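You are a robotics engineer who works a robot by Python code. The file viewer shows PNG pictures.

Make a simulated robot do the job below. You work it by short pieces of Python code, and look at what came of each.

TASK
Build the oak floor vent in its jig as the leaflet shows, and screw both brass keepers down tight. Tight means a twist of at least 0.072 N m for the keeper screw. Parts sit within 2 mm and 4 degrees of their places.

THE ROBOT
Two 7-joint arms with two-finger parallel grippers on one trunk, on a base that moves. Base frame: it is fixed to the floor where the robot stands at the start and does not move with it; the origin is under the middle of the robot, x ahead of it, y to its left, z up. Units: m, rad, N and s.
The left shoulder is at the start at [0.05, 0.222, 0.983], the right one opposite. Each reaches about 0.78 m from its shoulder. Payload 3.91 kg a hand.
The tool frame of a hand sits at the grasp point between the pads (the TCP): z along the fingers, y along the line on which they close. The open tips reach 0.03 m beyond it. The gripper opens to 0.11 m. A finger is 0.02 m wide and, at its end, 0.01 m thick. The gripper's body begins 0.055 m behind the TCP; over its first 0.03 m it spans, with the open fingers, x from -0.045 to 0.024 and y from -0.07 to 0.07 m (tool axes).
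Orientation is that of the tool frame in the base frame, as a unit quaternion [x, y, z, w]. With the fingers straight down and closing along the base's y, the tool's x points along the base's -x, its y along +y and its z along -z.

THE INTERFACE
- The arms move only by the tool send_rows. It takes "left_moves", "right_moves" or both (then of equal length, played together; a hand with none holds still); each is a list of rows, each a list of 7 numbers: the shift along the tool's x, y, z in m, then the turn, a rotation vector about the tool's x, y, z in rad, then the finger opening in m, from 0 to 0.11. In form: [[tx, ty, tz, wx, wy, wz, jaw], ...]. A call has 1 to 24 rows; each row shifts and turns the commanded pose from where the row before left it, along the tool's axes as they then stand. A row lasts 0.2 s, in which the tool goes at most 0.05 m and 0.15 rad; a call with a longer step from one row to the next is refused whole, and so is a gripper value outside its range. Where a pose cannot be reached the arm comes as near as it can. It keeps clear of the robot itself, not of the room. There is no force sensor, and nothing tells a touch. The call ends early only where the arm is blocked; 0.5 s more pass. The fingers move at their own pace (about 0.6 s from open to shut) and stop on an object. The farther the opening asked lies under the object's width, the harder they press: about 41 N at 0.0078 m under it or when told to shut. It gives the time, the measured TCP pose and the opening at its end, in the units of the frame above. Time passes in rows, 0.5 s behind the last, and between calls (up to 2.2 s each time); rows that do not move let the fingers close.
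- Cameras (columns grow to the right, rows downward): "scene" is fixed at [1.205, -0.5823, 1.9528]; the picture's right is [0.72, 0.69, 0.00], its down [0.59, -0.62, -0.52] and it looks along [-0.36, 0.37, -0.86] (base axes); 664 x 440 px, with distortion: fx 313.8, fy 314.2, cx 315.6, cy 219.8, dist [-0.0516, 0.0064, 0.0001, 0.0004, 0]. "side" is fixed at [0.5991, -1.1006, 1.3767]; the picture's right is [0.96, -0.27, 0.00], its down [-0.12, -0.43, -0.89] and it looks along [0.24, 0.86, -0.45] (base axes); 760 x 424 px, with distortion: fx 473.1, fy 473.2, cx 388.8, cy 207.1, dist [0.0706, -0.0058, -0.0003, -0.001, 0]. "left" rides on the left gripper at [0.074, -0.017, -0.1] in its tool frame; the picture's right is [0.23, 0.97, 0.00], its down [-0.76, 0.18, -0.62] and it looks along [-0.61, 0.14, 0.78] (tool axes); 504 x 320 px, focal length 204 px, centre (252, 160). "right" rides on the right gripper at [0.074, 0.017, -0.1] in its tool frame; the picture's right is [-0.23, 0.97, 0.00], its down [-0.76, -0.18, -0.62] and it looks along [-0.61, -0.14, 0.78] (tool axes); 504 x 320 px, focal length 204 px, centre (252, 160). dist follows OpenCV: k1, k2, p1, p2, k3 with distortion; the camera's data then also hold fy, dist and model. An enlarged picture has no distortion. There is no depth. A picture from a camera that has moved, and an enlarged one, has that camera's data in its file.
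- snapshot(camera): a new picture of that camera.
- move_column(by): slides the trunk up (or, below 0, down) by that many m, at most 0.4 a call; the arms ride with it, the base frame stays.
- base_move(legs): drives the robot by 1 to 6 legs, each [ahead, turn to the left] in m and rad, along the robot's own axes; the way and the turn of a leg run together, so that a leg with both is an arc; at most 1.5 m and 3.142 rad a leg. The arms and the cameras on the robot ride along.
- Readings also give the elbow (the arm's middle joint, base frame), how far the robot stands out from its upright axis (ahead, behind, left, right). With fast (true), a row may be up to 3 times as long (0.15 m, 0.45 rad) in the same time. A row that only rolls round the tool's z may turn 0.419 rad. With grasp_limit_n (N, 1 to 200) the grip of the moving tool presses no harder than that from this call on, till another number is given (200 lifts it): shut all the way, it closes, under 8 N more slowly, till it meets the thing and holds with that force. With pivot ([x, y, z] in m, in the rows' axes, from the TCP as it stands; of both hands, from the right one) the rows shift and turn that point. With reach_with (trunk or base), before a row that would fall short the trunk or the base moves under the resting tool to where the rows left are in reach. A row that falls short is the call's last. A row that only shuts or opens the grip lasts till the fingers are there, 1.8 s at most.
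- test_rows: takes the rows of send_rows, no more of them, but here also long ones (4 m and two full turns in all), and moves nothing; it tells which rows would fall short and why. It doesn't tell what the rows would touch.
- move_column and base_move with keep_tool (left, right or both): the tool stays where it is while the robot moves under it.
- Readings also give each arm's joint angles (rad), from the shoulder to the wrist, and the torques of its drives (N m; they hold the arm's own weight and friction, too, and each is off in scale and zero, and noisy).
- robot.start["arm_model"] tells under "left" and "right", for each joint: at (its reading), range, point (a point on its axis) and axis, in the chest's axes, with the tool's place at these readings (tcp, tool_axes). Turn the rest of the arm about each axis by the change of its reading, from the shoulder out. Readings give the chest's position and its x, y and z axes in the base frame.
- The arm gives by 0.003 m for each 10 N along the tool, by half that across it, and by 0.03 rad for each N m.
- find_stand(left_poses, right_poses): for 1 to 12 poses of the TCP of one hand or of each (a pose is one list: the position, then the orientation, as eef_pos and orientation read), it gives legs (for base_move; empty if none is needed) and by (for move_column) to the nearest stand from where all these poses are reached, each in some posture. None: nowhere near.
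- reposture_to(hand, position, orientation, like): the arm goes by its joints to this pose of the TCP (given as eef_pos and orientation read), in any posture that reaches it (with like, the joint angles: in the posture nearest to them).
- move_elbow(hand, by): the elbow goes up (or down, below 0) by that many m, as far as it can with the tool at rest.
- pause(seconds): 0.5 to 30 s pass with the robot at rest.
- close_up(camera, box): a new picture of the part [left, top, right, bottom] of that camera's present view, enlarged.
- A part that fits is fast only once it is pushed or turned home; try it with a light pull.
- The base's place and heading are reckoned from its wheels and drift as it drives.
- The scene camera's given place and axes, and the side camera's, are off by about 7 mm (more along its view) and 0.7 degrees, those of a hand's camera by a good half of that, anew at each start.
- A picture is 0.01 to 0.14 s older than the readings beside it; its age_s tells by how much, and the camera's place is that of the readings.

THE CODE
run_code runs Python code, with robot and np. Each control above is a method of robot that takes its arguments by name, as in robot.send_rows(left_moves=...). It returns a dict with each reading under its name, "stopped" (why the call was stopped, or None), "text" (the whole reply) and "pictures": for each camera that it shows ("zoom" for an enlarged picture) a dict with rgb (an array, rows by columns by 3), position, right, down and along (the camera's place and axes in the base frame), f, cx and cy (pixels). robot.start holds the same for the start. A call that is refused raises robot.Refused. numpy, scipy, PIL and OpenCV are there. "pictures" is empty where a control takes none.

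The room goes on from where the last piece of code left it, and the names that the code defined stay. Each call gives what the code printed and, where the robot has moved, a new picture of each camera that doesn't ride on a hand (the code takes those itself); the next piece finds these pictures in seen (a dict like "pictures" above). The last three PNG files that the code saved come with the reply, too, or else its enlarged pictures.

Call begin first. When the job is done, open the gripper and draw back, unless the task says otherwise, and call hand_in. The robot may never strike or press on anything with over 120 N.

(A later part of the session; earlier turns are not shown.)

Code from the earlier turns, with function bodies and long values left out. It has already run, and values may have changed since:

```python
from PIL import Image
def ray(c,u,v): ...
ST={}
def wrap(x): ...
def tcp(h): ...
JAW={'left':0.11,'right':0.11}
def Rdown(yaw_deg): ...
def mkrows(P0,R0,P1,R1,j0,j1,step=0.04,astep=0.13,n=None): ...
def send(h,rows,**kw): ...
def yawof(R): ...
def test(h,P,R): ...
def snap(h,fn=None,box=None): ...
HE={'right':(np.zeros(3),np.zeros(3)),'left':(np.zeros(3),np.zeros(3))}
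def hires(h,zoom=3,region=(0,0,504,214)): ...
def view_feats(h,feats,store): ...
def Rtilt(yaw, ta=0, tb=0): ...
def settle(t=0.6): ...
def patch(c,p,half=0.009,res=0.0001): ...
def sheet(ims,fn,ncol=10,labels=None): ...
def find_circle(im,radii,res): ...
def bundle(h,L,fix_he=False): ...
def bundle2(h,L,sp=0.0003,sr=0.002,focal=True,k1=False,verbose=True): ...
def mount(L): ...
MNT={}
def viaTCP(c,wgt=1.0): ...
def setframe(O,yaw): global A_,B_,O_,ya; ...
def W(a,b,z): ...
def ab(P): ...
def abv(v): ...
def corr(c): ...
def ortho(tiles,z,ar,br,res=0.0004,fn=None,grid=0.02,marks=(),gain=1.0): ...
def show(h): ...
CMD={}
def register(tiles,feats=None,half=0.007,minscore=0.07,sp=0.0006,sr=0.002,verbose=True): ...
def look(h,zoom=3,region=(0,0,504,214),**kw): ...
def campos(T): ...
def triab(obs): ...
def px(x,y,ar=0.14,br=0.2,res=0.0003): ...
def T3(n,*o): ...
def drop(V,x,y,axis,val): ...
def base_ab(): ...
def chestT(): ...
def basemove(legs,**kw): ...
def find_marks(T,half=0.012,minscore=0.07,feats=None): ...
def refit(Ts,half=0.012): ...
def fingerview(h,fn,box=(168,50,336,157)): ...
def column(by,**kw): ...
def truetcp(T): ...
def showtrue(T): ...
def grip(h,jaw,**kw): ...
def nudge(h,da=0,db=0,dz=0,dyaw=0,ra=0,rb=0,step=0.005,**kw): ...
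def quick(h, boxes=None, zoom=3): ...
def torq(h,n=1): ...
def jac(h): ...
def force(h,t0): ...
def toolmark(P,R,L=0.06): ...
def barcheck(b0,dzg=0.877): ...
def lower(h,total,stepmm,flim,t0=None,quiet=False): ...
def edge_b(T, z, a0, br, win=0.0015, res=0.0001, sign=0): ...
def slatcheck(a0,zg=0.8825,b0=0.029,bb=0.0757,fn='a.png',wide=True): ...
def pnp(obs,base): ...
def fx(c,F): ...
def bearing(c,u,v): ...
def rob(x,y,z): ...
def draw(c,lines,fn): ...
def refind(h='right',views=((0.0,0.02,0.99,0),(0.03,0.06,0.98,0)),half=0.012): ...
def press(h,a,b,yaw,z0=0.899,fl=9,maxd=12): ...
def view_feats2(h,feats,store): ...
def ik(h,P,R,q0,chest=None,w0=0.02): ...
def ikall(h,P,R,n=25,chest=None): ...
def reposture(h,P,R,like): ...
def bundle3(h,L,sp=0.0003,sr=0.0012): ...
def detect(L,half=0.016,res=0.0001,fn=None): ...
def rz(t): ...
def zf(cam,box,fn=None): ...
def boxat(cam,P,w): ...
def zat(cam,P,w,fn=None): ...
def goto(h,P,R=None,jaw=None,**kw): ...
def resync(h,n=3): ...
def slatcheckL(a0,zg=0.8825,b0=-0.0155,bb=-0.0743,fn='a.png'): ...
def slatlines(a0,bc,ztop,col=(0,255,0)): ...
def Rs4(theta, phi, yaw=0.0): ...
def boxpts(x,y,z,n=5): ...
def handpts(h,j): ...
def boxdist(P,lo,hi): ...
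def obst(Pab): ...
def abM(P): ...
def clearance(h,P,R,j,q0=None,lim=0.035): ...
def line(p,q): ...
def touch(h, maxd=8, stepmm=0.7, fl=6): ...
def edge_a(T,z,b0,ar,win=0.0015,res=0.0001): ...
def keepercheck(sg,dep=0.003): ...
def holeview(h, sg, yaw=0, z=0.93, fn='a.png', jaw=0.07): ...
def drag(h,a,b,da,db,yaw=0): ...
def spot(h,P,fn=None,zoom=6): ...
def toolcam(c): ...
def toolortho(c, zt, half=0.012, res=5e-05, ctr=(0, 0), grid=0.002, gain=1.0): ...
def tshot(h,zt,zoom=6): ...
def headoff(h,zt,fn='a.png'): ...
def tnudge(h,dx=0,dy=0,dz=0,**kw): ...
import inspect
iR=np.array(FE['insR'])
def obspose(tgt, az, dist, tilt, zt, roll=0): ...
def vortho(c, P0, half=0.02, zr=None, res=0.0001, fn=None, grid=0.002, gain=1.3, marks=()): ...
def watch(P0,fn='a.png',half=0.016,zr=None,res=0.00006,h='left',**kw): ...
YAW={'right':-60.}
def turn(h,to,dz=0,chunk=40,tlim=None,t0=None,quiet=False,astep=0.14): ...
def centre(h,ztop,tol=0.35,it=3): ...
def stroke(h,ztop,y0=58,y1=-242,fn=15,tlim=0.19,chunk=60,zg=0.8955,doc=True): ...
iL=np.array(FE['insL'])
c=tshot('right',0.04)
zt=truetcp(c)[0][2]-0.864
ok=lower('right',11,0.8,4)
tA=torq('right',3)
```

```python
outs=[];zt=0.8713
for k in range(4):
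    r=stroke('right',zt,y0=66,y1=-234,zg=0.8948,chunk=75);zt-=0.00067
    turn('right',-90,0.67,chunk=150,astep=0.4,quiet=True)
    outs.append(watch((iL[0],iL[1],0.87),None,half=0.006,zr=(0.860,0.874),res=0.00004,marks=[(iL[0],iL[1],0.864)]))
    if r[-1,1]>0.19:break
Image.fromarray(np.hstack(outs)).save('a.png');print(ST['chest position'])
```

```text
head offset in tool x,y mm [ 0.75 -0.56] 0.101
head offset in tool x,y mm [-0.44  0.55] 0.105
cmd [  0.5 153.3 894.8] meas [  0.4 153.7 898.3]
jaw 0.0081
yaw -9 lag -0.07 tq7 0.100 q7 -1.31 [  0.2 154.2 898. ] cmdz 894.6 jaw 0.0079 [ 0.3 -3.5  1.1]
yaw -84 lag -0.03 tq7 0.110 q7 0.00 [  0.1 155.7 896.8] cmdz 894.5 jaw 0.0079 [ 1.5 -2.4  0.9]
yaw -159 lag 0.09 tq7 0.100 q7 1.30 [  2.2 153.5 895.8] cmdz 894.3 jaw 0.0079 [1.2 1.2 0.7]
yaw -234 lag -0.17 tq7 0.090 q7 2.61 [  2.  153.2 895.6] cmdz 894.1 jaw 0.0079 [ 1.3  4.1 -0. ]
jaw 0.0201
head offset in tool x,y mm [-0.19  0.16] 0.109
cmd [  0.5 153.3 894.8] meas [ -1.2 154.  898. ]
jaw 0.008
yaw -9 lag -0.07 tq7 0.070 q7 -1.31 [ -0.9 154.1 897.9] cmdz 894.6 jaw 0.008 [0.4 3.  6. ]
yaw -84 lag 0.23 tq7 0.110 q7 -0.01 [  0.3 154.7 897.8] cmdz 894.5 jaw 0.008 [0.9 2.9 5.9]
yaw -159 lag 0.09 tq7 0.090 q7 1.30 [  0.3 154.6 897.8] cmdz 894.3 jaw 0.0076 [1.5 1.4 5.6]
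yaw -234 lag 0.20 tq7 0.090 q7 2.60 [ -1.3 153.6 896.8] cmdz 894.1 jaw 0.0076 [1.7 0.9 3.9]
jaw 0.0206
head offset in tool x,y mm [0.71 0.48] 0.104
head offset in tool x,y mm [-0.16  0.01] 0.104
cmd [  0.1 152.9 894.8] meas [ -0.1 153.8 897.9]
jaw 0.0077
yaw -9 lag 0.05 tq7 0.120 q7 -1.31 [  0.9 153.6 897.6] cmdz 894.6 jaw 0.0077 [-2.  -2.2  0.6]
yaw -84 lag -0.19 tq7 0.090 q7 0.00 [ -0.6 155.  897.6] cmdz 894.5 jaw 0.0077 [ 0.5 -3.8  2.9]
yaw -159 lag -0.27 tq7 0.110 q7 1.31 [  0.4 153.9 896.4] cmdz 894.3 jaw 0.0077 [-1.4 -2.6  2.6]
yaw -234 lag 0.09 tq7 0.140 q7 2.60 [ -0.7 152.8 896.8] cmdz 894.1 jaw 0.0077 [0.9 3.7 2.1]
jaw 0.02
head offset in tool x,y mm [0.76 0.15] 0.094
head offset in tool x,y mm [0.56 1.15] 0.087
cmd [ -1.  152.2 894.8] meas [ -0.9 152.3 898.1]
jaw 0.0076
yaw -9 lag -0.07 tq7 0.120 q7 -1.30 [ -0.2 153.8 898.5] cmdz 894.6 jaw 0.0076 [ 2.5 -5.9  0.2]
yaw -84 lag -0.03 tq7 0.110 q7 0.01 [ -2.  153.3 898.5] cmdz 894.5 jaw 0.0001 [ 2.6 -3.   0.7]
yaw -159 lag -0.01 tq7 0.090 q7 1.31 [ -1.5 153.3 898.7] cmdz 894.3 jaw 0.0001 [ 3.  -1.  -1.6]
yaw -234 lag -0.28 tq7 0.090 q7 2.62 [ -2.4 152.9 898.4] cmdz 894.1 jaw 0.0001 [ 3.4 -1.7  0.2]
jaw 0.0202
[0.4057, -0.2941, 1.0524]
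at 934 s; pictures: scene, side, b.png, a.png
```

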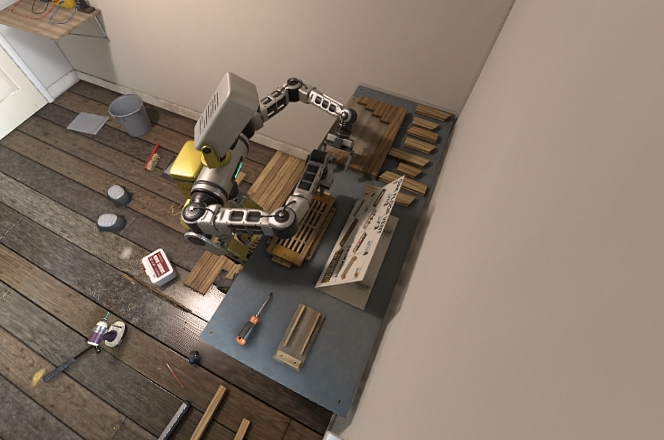

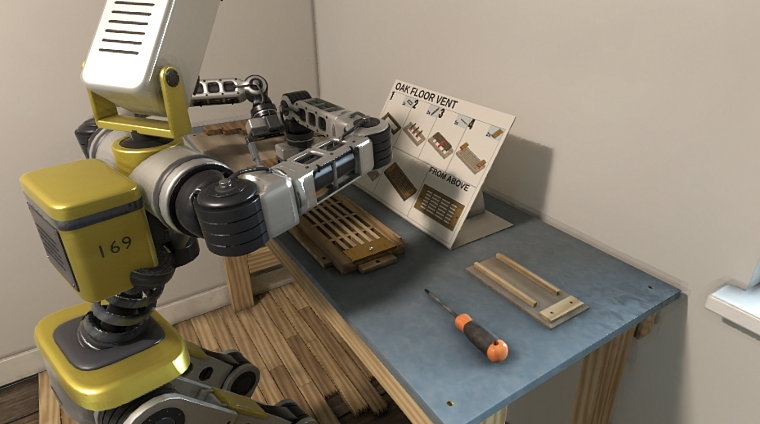

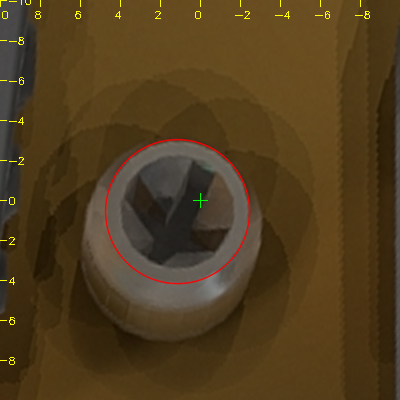

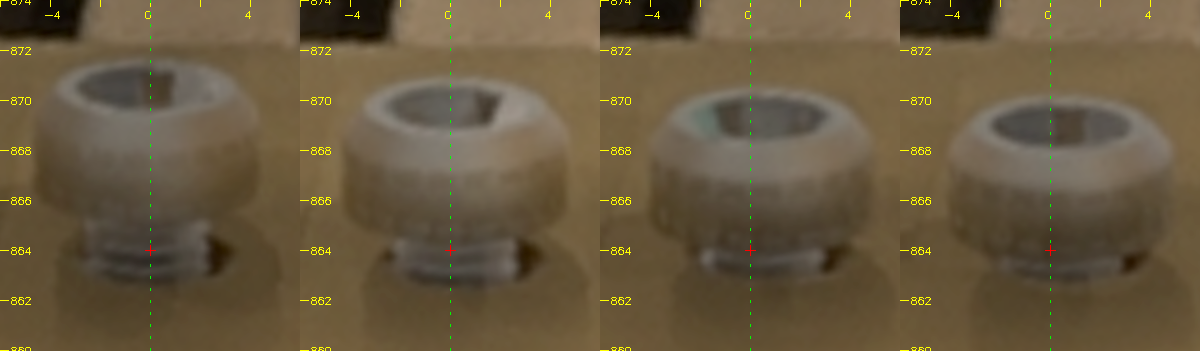

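```python
def setz(h,z,tol=0.0005):
    for i in range(8):
        zm=tcp(h)[0][2]
        if zm<z+tol:break
        nudge(h,dz=-0.8,quiet=True)
    zc=CMD[h][0][2];zm=tcp(h)[0][2]
    if zc<zm-0.001: nudge(h,dz=(zm-0.001-zc)*1000,quiet=True)
    print('setz cmd %.1f meas %.1f'%(CMD[h][0][2]*1000,tcp(h)[0][2]*1000))
def centre(h,ztop,tol=0.45,it=4):
    for i in range(it):
        off,o=headoff(h,tcp(h)[0][2]-ztop,'b.png');e=off*1000-np.array([0,0.25])
        if np.abs(e).max()<tol or np.abs(e).max()>4: break
        tnudge(h,e[0]*0.7,e[1]*0.7,0)
    print('cmd',(ab(CMD[h][0])*1000).round(1),'meas',(ab(tcp(h)[0])*1000).round(1))
def stroke(h,ztop,y0=58,y1=-242,fn=15,tlim=0.19,chunk=60,zg=0.8955,xy=None):
    if JAW[h]<0.015: grip(h,0.02)
    turn(h,y0,0,chunk=110,astep=0.4,quiet=True)
    if xy is not None: goto(h,W(xy[0],xy[1],CMD[h][0][2]),check=False,quiet=True)
    setz(h,zg);centre(h,ztop);setz(h,zg)
    grip(h,0.0,grasp_limit_n=fn)
    tA=torq(h,2)
    r=turn(h,y1,-0.8*abs(y1-y0)/360,t0=tA,tlim=tlim,chunk=chunk)
    grip(h,0.02);return r
r=stroke('right',0.8692,y0=66,y1=-234,zg=0.8955,chunk=50,xy=(0.0001,0.1538))
turn('right',-90,0.67,chunk=150,astep=0.4,quiet=True)
o=watch((iL[0],iL[1],0.87),'a.png',half=0.008,zr=(0.860,0.874),res=0.00004,marks=[(iL[0],iL[1],0.864)])
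```

```text
setz cmd 892.9 meas 897.5
head offset in tool x,y mm [ 0.44 -0.5 ] 0.103
head offset in tool x,y mm [ 0.75 -0.31] 0.103
head offset in tool x,y mm [0.33 0.16] 0.104
cmd [  0.6 152.7 892.9] meas [ -0.4 152.6 897.3]
setz cmd 894.7 meas 899.7
jaw 0.0
yaw 16 lag 0.02 tq7 0.030 q7 -1.74 [  0.7 155.3 898.9] cmdz 894.6 jaw 0.0 [ 0.1  0.3 -0.7]
yaw -34 lag 0.12 tq7 0.100 q7 -0.87 [ -0.6 153.1 899. ] cmdz 894.5 jaw 0.0 [ 0.6 -1.4  0.7]
yaw -84 lag 0.13 tq7 0.090 q7 -0.01 [ -0.4 152.9 899.2] cmdz 894.4 jaw 0.0 [1.  0.  0.4]
yaw -134 lag 0.16 tq7 0.100 q7 0.86 [  0.3 154.8 900.8] cmdz 894.3 jaw 0.0 [ 1.5  0.3 -0. ]
yaw -184 lag 0.11 tq7 0.090 q7 1.74 [ -0.8 153.8 898.9] cmdz 894.1 jaw 0.0 [ 1.8 -0.9  0.3]
yaw -234 lag 0.09 tq7 0.100 q7 2.60 [ -0.9 153.5 898.9] cmdz 894.0 jaw 0.0 [ 2.  -0.  -0.1]
jaw 0.0199
at 957 s; pictures: scene, side, b.png, a.png
```

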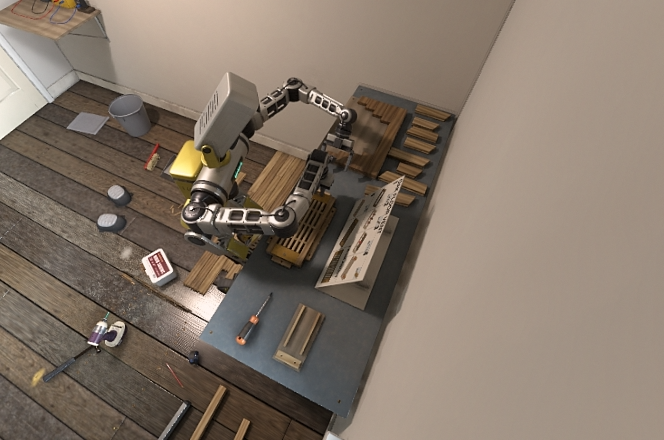

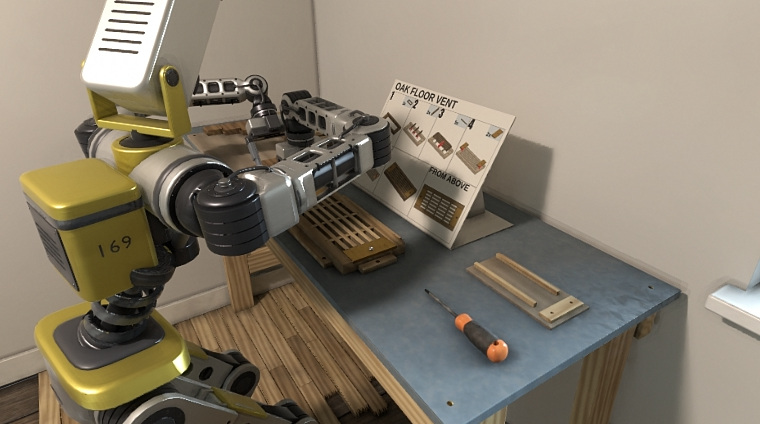

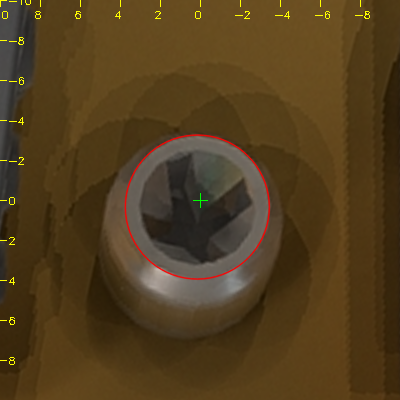

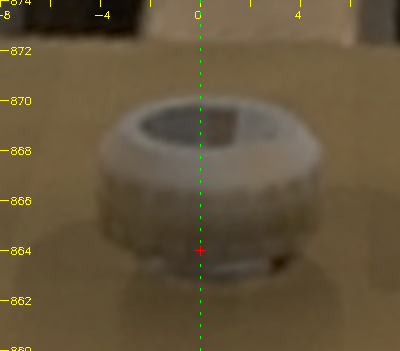

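```python
def setz(h,z,tol=0.0006):
    for i in range(5):
        zm=tcp(h)[0][2]
        if abs(zm-z)<tol:break
        nudge(h,dz=float(np.clip((z-zm)*1000*0.8,-2.5,2.5)),quiet=True)
    print('setz cmd %.1f meas %.1f'%(CMD[h][0][2]*1000,tcp(h)[0][2]*1000))
resync('right',6)
def stroke(h,ztop,y0=58,y1=-242,fn=15,tlim=0.19,chunk=60,zg=0.8955,xy=None):
    if JAW[h]<0.015: grip(h,0.02)
    turn(h,y0,0,chunk=110,astep=0.4,quiet=True)
    if xy is not None: goto(h,W(xy[0],xy[1],CMD[h][0][2]),check=False,quiet=True)
    setz(h,zg);centre(h,ztop);setz(h,zg,0.001)
    grip(h,0.0,grasp_limit_n=fn)
    if ST[h+'_grip_width']<0.006: grip(h,0.02);raise RuntimeError('missed')
    tA=torq(h,2)
    r=turn(h,y1,-0.8*abs(y1-y0)/360,t0=tA,tlim=tlim,chunk=chunk)
    grip(h,0.02);return r
r=stroke('right',0.8692,y0=66,y1=-234,zg=0.8955,chunk=50,xy=(0.0,0.1540))
turn('right',-90,0.67,chunk=150,astep=0.4,quiet=True)
o=watch((iL[0],iL[1],0.87),'a.png',half=0.008,zr=(0.860,0.874),res=0.00004,marks=[(iL[0],iL[1],0.864)])
```

```text
resync [-0.9  0.9  5.2]
setz cmd 896.1 meas 895.8
head offset in tool x,y mm [0.7  0.35] 0.103
head offset in tool x,y mm [-1.06  0.32] 0.107
head offset in tool x,y mm [-0.02  0.17] 0.103
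cmd [ -0.  154.3 896.1] meas [  0.8 153.4 896.9]
setz cmd 894.9 meas 894.8
jaw 0.0079
yaw 16 lag -0.09 tq7 0.120 q7 -1.75 [  0.9 154.  895.2] cmdz 894.8 jaw 0.0079 [-0.3  3.4  0.3]
yaw -34 lag 0.01 tq7 0.110 q7 -0.88 [  1.  153.8 895.2] cmdz 894.7 jaw 0.0079 [1.5 4.8 0.5]
yaw -84 lag 0.07 tq7 0.130 q7 -0.01 [  0.6 153.9 895.1] cmdz 894.6 jaw 0.0079 [ 2.2  2.3 -0.3]
yaw -134 lag 0.31 tq7 0.120 q7 0.86 [  0.8 155.  894.6] cmdz 894.5 jaw 0.0079 [2.2 4.6 2.5]
yaw -184 lag 0.11 tq7 0.110 q7 1.74 [  0.6 155.  894.5] cmdz 894.4 jaw 0.0079 [ 2.2 -3.3  1.6]
yaw -234 lag 0.30 tq7 0.110 q7 2.60 [  1.2 155.1 894.5] cmdz 894.3 jaw 0.0079 [ 2.3 -1.5  1.3]
jaw 0.0202
at 977 s; pictures: scene, side, b.png, a.png
```

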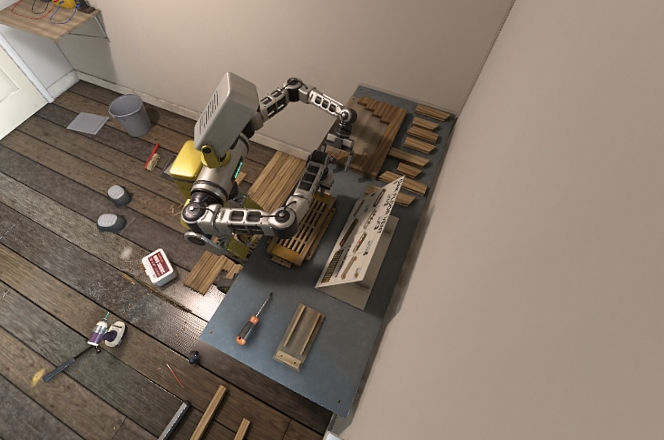

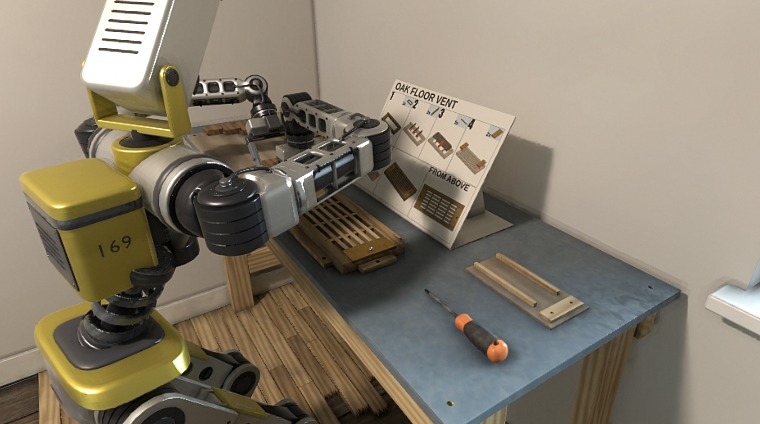

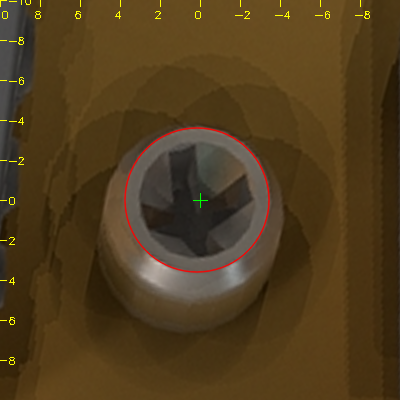

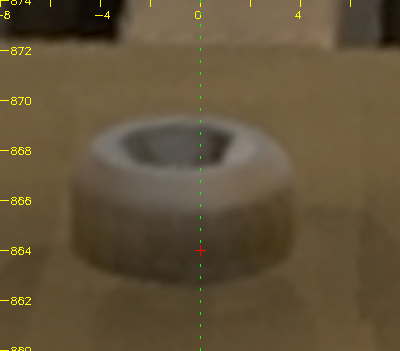

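```python
r=stroke('right',0.8685,y0=66,y1=-234,zg=0.8955,chunk=15,fn=10,tlim=0.165)
print(YAW)
off,o2=headoff('right',tcp('right')[0][2]-0.868,'b.png')
turn('right',-90,0.67,chunk=150,astep=0.4,quiet=True)
o=watch((iL[0],iL[1],0.87),'a.png',half=0.008,zr=(0.860,0.874),res=0.00004,marks=[(iL[0],iL[1],0.864)])
```

```text
setz cmd 894.9 meas 895.5
head offset in tool x,y mm [ 0.34 -0.25] 0.107
head offset in tool x,y mm [ 0.24 -0.17] 0.105
cmd [  0.2 153.9 894.9] meas [  0.6 154.  895.3]
setz cmd 894.9 meas 895.3
jaw 0.008
yaw 51 lag 0.21 tq7 0.120 q7 -2.36 [  0.8 153.8 895.3] cmdz 894.9 jaw 0.008 [ 0.3 -0.5  0.4]
yaw 36 lag 0.20 tq7 0.120 q7 -2.10 [  0.8 153.8 895.2] cmdz 894.9 jaw 0.008 [ 0.6 -0.2  0.3]
yaw 21 lag 0.20 tq7 0.110 q7 -1.84 [  0.7 153.9 895.2] cmdz 894.8 jaw 0.008 [0.7 0.1 0.3]
yaw 6 lag 0.10 tq7 0.110 q7 -1.57 [  0.7 153.9 895.2] cmdz 894.8 jaw 0.008 [ 1.4 -3.4  0.9]
yaw -9 lag 0.28 tq7 0.110 q7 -1.31 [  0.7 153.7 895.1] cmdz 894.8 jaw 0.008 [ 1.9 -3.5  0.6]
yaw -24 lag 0.13 tq7 0.110 q7 -1.05 [  0.7 153.9 895.1] cmdz 894.7 jaw 0.008 [ 1.5 -1.   0.1]
yaw -39 lag 0.24 tq7 0.100 q7 -0.79 [  0.7 153.9 895. ] cmdz 894.7 jaw 0.0086 [ 0.7 -0.5 -0.1]
yaw -54 lag 0.09 tq7 0.100 q7 -0.53 [  0.7 154.  895. ] cmdz 894.7 jaw 0.0086 [1.1 0.1 0.1]
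yaw -69 lag 0.22 tq7 0.110 q7 -0.27 [  0.7 154.  895. ] cmdz 894.6 jaw 0.0086 [1.  0.2 0.1]
yaw -84 lag -0.03 tq7 0.100 q7 -0.00 [  0.8 154.7 896.2] cmdz 894.6 jaw 0.0086 [ 1.5 -0.3 -0. ]
yaw -99 lag 0.32 tq7 0.110 q7 0.26 [  0.8 154.6 896.2] cmdz 894.6 jaw 0.0086 [ 1.6 -1.1  0.3]
yaw -114 lag 0.07 tq7 0.140 q7 0.52 [  0.6 154.2 896.2] cmdz 894.5 jaw 0.0086 [-0.4 -3.   0.8]
yaw -129 lag 0.05 tq7 0.120 q7 0.79 [  0.2 153.6 895.1] cmdz 894.5 jaw 0.0081 [1.5 0.3 0.2]
yaw -144 lag 0.30 tq7 0.120 q7 1.04 [  0.1 153.7 895. ] cmdz 894.5 jaw 0.0081 [1.4 0.3 0.2]
yaw -159 lag 0.20 tq7 0.140 q7 1.30 [  0.4 154.  895. ] cmdz 894.4 jaw 0.0081 [ 2.   0.6 -0.2]
yaw -174 lag 0.10 tq7 0.090 q7 1.57 [  0.2 154.1 895. ] cmdz 894.4 jaw 0.0081 [ 1.5  0.2 -0.1]
yaw -189 lag 0.16 tq7 0.120 q7 1.83 [  0.1 154.3 895.6] cmdz 894.4 jaw 0.0082 [1.7 0.6 0.1]
yaw -204 lag 0.13 tq7 0.120 q7 2.09 [  0.5 154.2 895.6] cmdz 894.3 jaw 0.008 [3.9 2.3 0. ]
yaw -219 lag 0.47 tq7 0.120 q7 2.34 [  1.2 153.5 895.9] cmdz 894.3 jaw 0.008 [ 2.1  1.2 -0.3]
yaw -234 lag 0.45 tq7 0.020 q7 2.60 [  1.1 153.4 896. ] cmdz 894.3 jaw 0.0077 [2.1 0.4 1.9]
jaw 0.0199
{'right': -234.0}
head offset in tool x,y mm [-1.14  0.39] 0.102
at 1000 s; pictures: scene, side, b.png, a.png
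```

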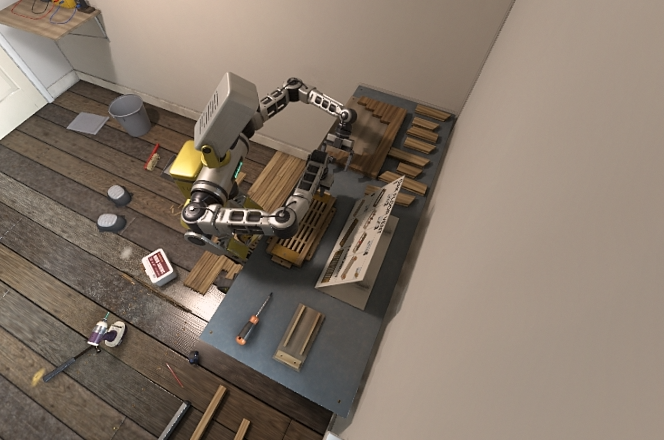

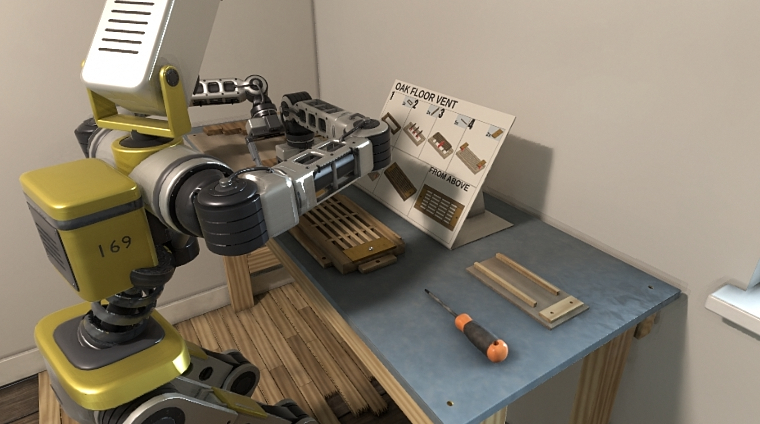

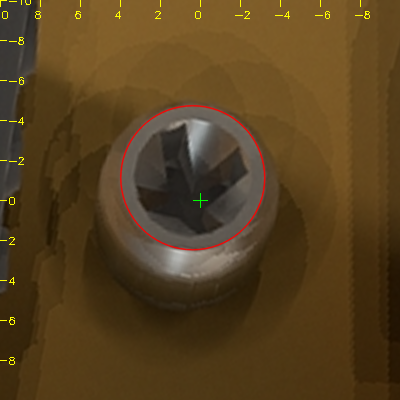

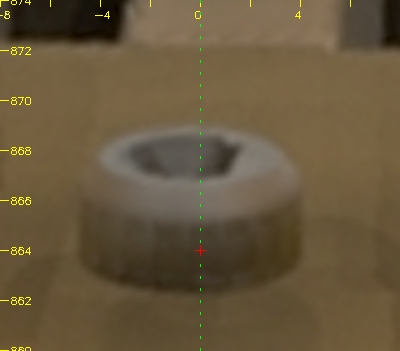

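```python
r=stroke('right',0.868,y0=40,y1=-100,zg=0.8955,chunk=10,fn=10,tlim=0.165)
print(YAW)
o1=np.array(Image.open('b.png'))
off,o2=headoff('right',tcp('right')[0][2]-0.868,None);Image.fromarray(np.hstack([o1,o2])).save('b.png')
```

```text
setz cmd 894.1 meas 895.5
head offset in tool x,y mm [-0.9   0.84] 0.107
head offset in tool x,y mm [0.21 1.17] 0.107
head offset in tool x,y mm [0.35 0.22] 0.107
cmd [ -0.1 155.  894.1] meas [  1.4 153.5 895. ]
setz cmd 894.1 meas 895.0
jaw 0.0073
yaw 30 lag 0.35 tq7 0.150 q7 -2.00 [  1.6 153.5 895.1] cmdz 894.1 jaw 0.0072 [-0.5  2.4  2.5]
yaw 20 lag 0.73 tq7 0.170 q7 -1.83 [  1.7 153.5 895.1] cmdz 894.1 jaw 0.0072 [-0.5  3.6  2.7]
jaw 0.0201
{'right': 20.0}
head offset in tool x,y mm [ 0.23 -1.  ] 0.106
at 1007 s; pictures: scene, side, b.png
```

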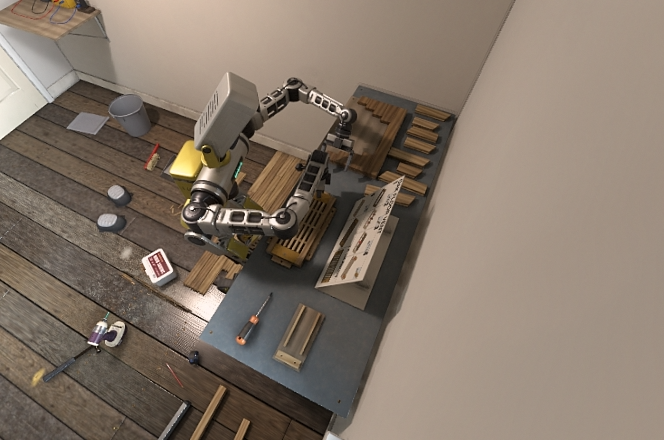

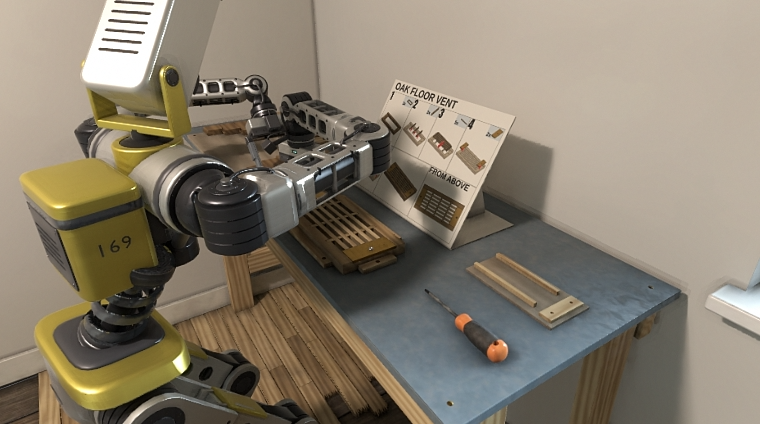

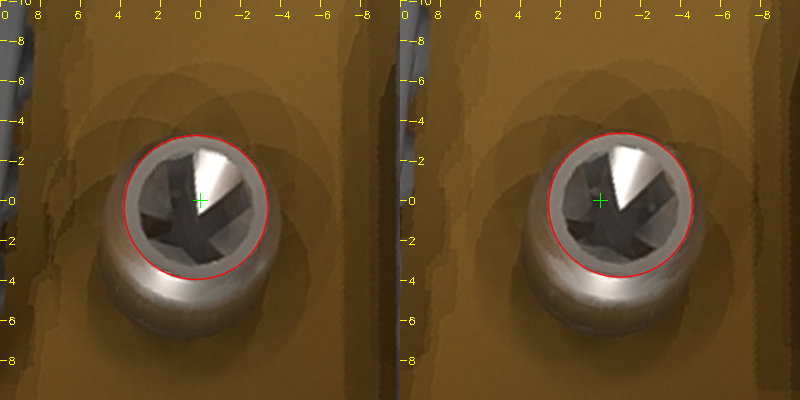

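```python
nudge('right',dz=50,step=0.02,quiet=True);CMD.pop('right')
grip('right',0.11,grasp_limit_n=200)
goto('right',W(0.0,0.0,0.97),Rdown(0),quiet=True)
c=zat('side',(0.2,0.0,0.96),190,'a.png')
goto('right',W(0.06,-0.40,0.99),Rdown(-10),quiet=True);settle();show('right')
T=hires('right')
SD0=T
o=ortho(T,0.856,(-0.04,0.08),(-0.53,-0.28),0.00025,'b.png',grid=0.01)
```

```text
jaw 0.1093
right ab [  57.4 -397.7  988.8] yaw -10.10 z-axis [ 0.004  0.001 -1.   ] jaw 0.1093 q [1.625, 1.559, -1.21, 1.826, -1.461, 1.967, -2.442] elb [-0.181 -0.512  1.069]
at 1014 s; pictures: scene, side, a.png, b.png
```

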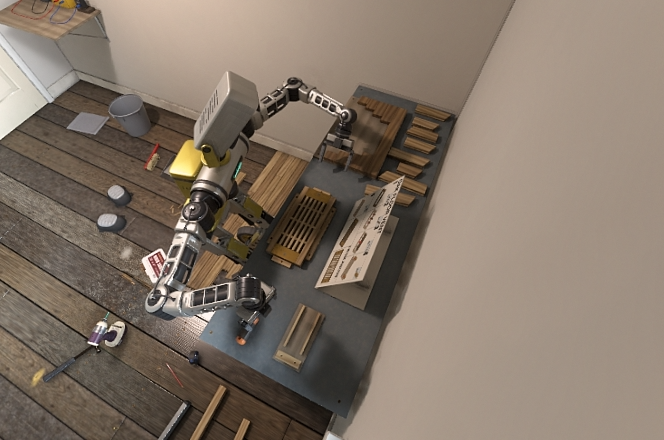

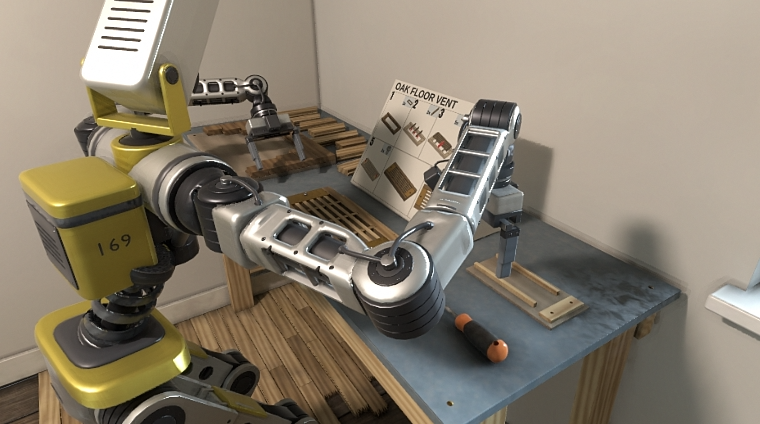

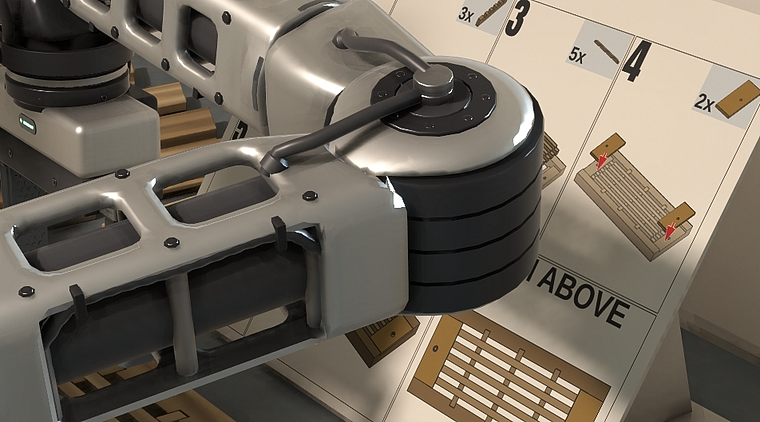

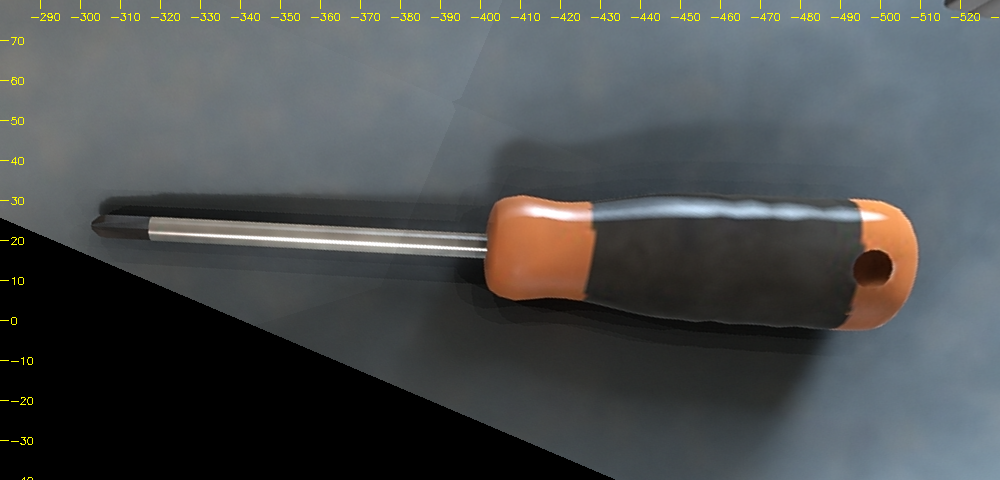

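```python
c=zf('side',[345,125,435,195],'a.png')
c2=zat('side',(0.018,-0.41,0.855),150,'b.png');SDside=c2
```

```text
at 1014 s; pictures: a.png, b.png
```

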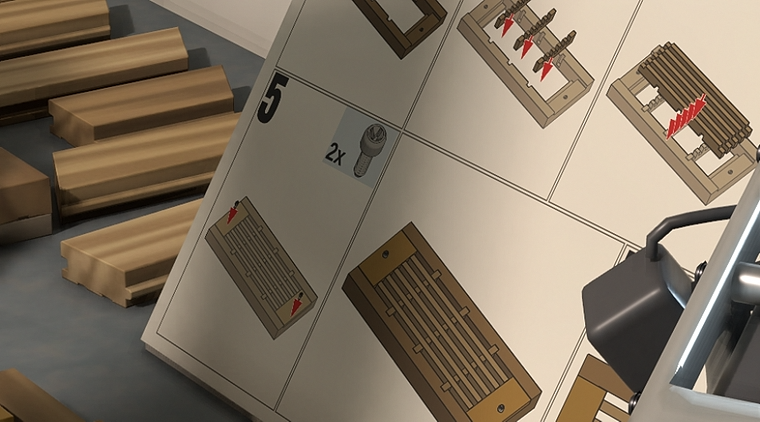

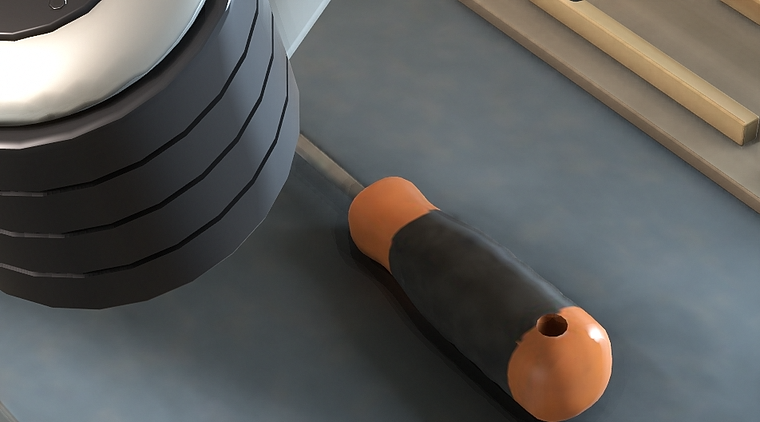

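```python
def topview(sg,jaw=0.07):
    R=Rdown(0);ins=W(*(iL if sg>0 else iR));ins[2]=0.868;mp=MNT['right'][0]+MNT['right'][1]@HE['right'][0]
    P=ins-R@(mp-np.array([0.012,0,0]));P[2]=0.93
    goto('right',P,R,jaw=jaw,quiet=True);settle();YAW['right']=0
    c=spot('right',ins);p=ab(ins)
    o=ortho(c,0.868,(p[0]-0.007,p[0]+0.007),(p[1]-0.007,p[1]+0.007),0.00003,'ret',gain=1.6,grid=0.002)
    return c,o
goto('right',W(0.05,-0.2,0.97),Rdown(0),quiet=True)
cR0,oR0=topview(-1)
cL0,oL0=topview(+1)
Image.fromarray(np.hstack([oL0,oR0])).save('a.png');show('right')
```

```text
right ab [ 61.8 136.8 927.8] yaw -0.06 z-axis [ 0.003  0.004 -1.   ] jaw 0.0696 q [1.641, 0.023, -1.463, 1.258, -1.541, 1.693, -1.665] elb [ 0.012 -0.147  1.081]
at 1019 s; pictures: scene, side, a.png
```

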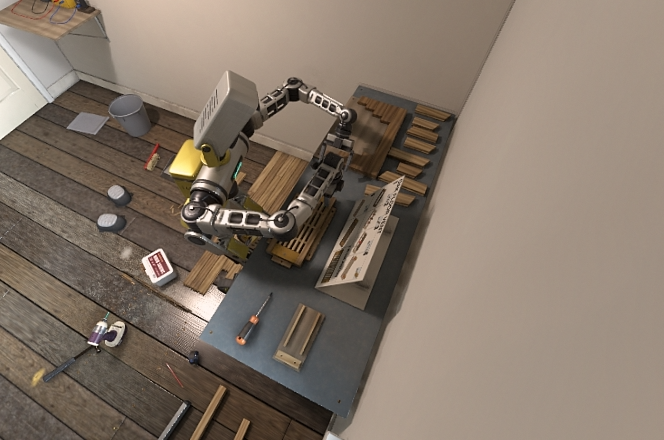

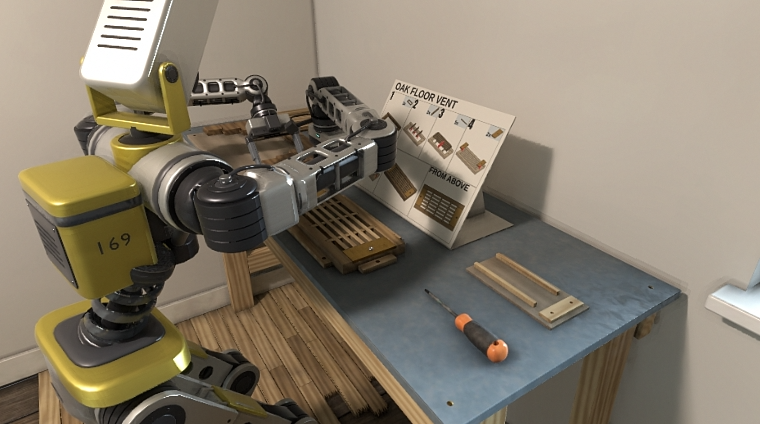

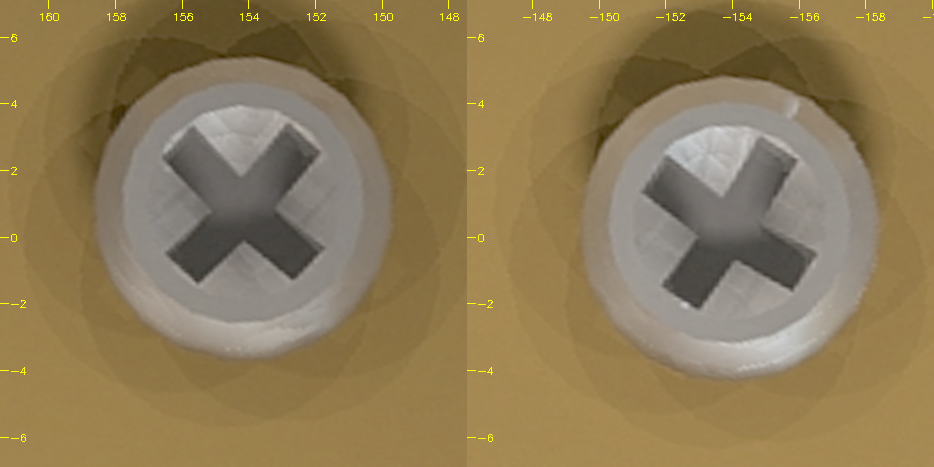

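```python
def tighten(h,target,maxdeg=70,stepd=5):
    y0=YAW[h];L=[]
    for k in range(int(maxdeg/stepd)):
        turn(h,YAW[h]-stepd,0,quiet=True,astep=0.03);t1=ST[h+'_joint torques'][6];t=torq(h,3)[6]
        L.append((y0-YAW[h],t));print('turned %.0f'%(y0-YAW[h]),'tq first %.3f mean %.3f'%(t1,t),'q7 %.3f'%ST[h+'_joint angles'][6],'z %.1f'%(tcp(h)[0][2]*1000),'jaw',ST[h+'_grip_width'])
        if t>=target:break
    return np.array(L)
goto('right',W(0.0009,0.1542,0.925),Rdown(50),jaw=0.02,quiet=True);YAW['right']=50
goto('right',W(0.0009,0.1542,0.899),step=0.01,quiet=True)
setz('right',0.8955)
print('free baseline');b=tighten('right',1,20)
centre('right',0.868);setz('right',0.8955,0.001)
grip('right',0.0,grasp_limit_n=30)
LL=tighten('right',0.235,60)
```

```text
setz cmd 895.9 meas 895.1
free baseline
turned 5 tq first 0.110 mean 0.083 q7 -2.253 z 895.3 jaw 0.0206
turned 10 tq first 0.110 mean 0.083 q7 -2.164 z 895.2 jaw 0.0206
turned 15 tq first 0.120 mean 0.087 q7 -2.066 z 896.3 jaw 0.0206
turned 20 tq first 0.040 mean 0.063 q7 -1.983 z 895.6 jaw 0.0206
head offset in tool x,y mm [-0.24 -1.78] 0.107
head offset in tool x,y mm [ 0.64 -0.9 ] 0.107
head offset in tool x,y mm [-0.33  0.08] 0.107
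cmd [  1.8 152.1 895.9] meas [ -0.7 154.  895.8]
setz cmd 895.9 meas 895.8
jaw 0.0075
turned 5 tq first 0.110 mean 0.083 q7 -1.892 z 895.7 jaw 0.0075
turned 10 tq first 0.160 mean 0.103 q7 -1.812 z 895.7 jaw 0.0075
turned 15 tq first 0.160 mean 0.117 q7 -1.723 z 895.7 jaw 0.0075
turned 20 tq first 0.150 mean 0.110 q7 -1.637 z 895.7 jaw 0.0075
turned 25 tq first 0.160 mean 0.120 q7 -1.550 z 895.6 jaw 0.0075
turned 30 tq first 0.170 mean 0.130 q7 -1.461 z 895.6 jaw 0.0076
turned 35 tq first 0.160 mean 0.127 q7 -1.374 z 895.6 jaw 0.0076
turned 40 tq first 0.100 mean 0.113 q7 -1.285 z 895.6 jaw 0.0076
turned 45 tq first 0.180 mean 0.143 q7 -1.199 z 895.6 jaw 0.0076
turned 50 tq first 0.180 mean 0.150 q7 -1.105 z 895.6 jaw 0.0078
turned 55 tq first 0.150 mean 0.110 q7 -1.028 z 895.6 jaw 0.0072
turned 60 tq first 0.130 mean 0.107 q7 -0.935 z 895.6 jaw 0.0073
at 1055 s; pictures: scene, side, b.png
```

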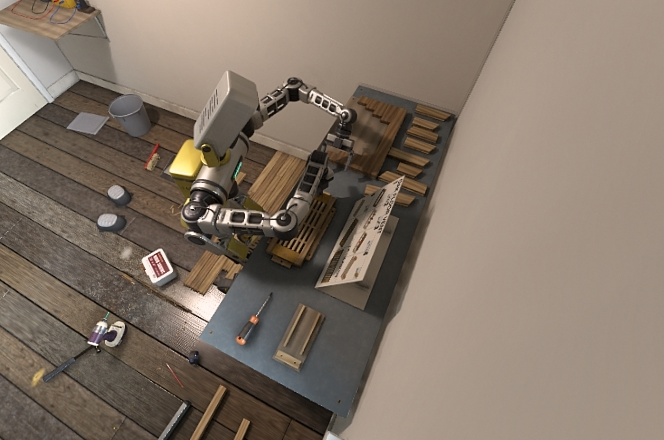

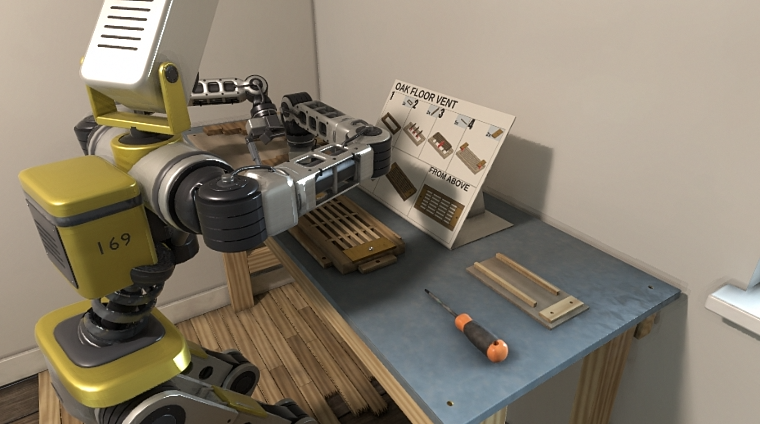

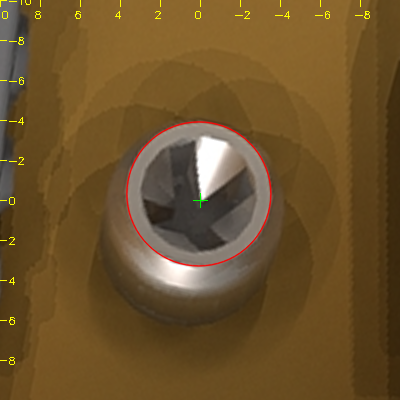

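```python
grip('right',0.02)
nudge('right',dz=30,step=0.015,quiet=True);CMD.pop('right')
cL1,oL1=topview(+1)
Image.fromarray(np.hstack([oL0,oL1])).save('a.png')
```

```text
jaw 0.0204
at 1059 s; pictures: scene, side, a.png
```

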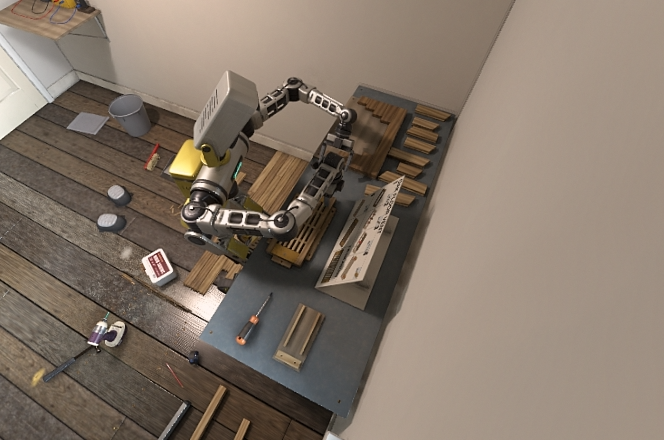

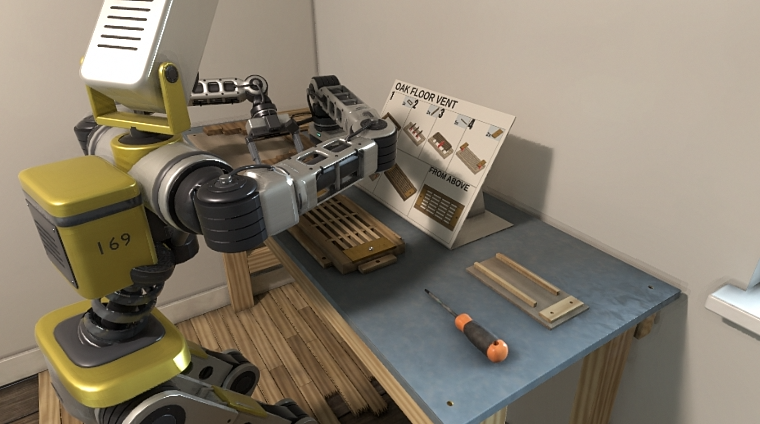

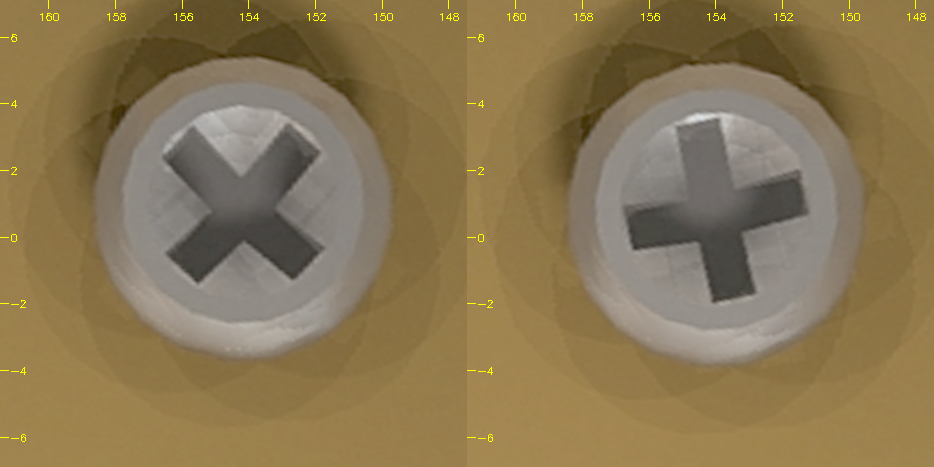

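```python
c2=zat('side',(0.018,-0.405,0.855),135,'a.png');SDside=c2
c3=zat('scene',(0.018,-0.405,0.855),110,'b.png');SDscene=c3
print(campos(SD0));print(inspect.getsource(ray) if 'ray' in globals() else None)
```

```text
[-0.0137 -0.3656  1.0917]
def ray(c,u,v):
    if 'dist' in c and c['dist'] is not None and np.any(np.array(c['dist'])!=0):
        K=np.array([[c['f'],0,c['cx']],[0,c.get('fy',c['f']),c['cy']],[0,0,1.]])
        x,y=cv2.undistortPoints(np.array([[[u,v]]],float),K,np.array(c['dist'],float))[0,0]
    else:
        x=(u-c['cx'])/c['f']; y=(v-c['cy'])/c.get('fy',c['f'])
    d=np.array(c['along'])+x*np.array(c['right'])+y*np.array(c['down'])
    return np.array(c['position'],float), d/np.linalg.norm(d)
at 1059 s; pictures: a.png, b.png
```

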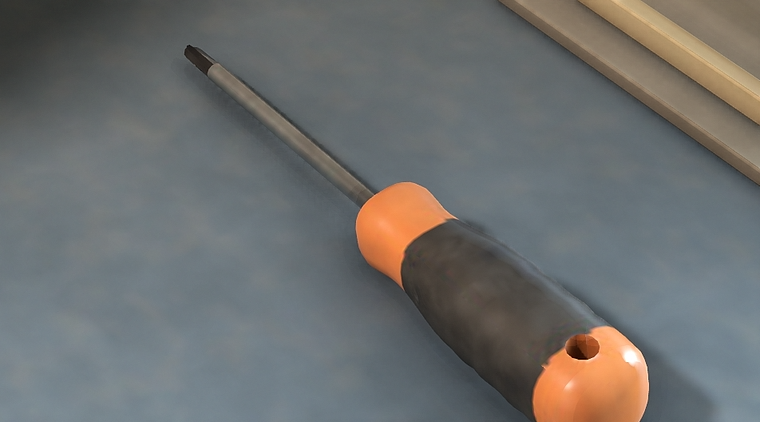

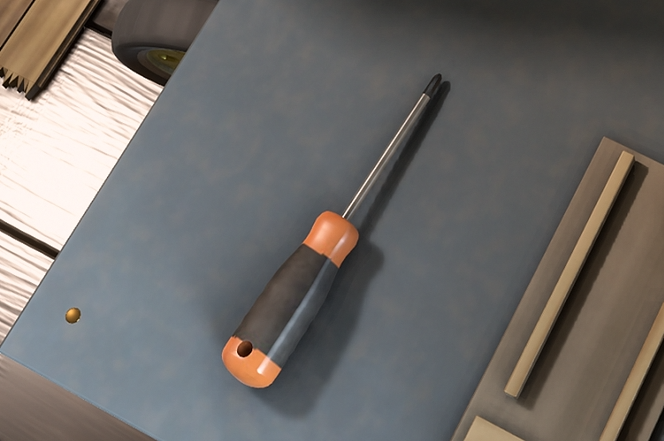

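```python
goto('right',W(0.03,-0.1,0.97),Rdown(-10),jaw=0.11,quiet=True)
goto('right',W(-0.03,-0.41,0.95),Rdown(-13),quiet=True);settle();show('right')
SD1=hires('right')
goto('right',W(0.03,-0.40,0.95),Rdown(-100),quiet=True)
goto('right',W(0.07,-0.39,0.95),Rdown(-193),quiet=True);settle();show('right')
SD2=hires('right');print(campos(SD1),campos(SD2))
o=[ortho(T,0.853,(-0.012,0.052),(-0.53,-0.28),0.0002,'ret',grid=0.01,gain=1.3) for T in(SD1,SD0,SD2)]
Image.fromarray(np.vstack(o)).save('a.png')
```

```text
right ab [ -32.1 -409.2  952.1] yaw -13.09 z-axis [-0.004  0.001 -1.   ] jaw 0.11 q [1.644, 1.894, -1.286, 2.149, -1.389, 1.881, -2.396] elb [-0.279 -0.527  1.052]
right ab [  68.6 -390.3  950.4] yaw 167.14 z-axis [ 0.001 -0.002 -1.   ] jaw 0.11 q [1.41, 1.555, -1.126, 1.836, -1.499, 1.845, 0.749] elb [-0.179 -0.512  1.061]
[-0.1007 -0.3741  1.0558] [ 0.1367 -0.4255  1.0536]
at 1070 s; pictures: scene, side, a.png
```

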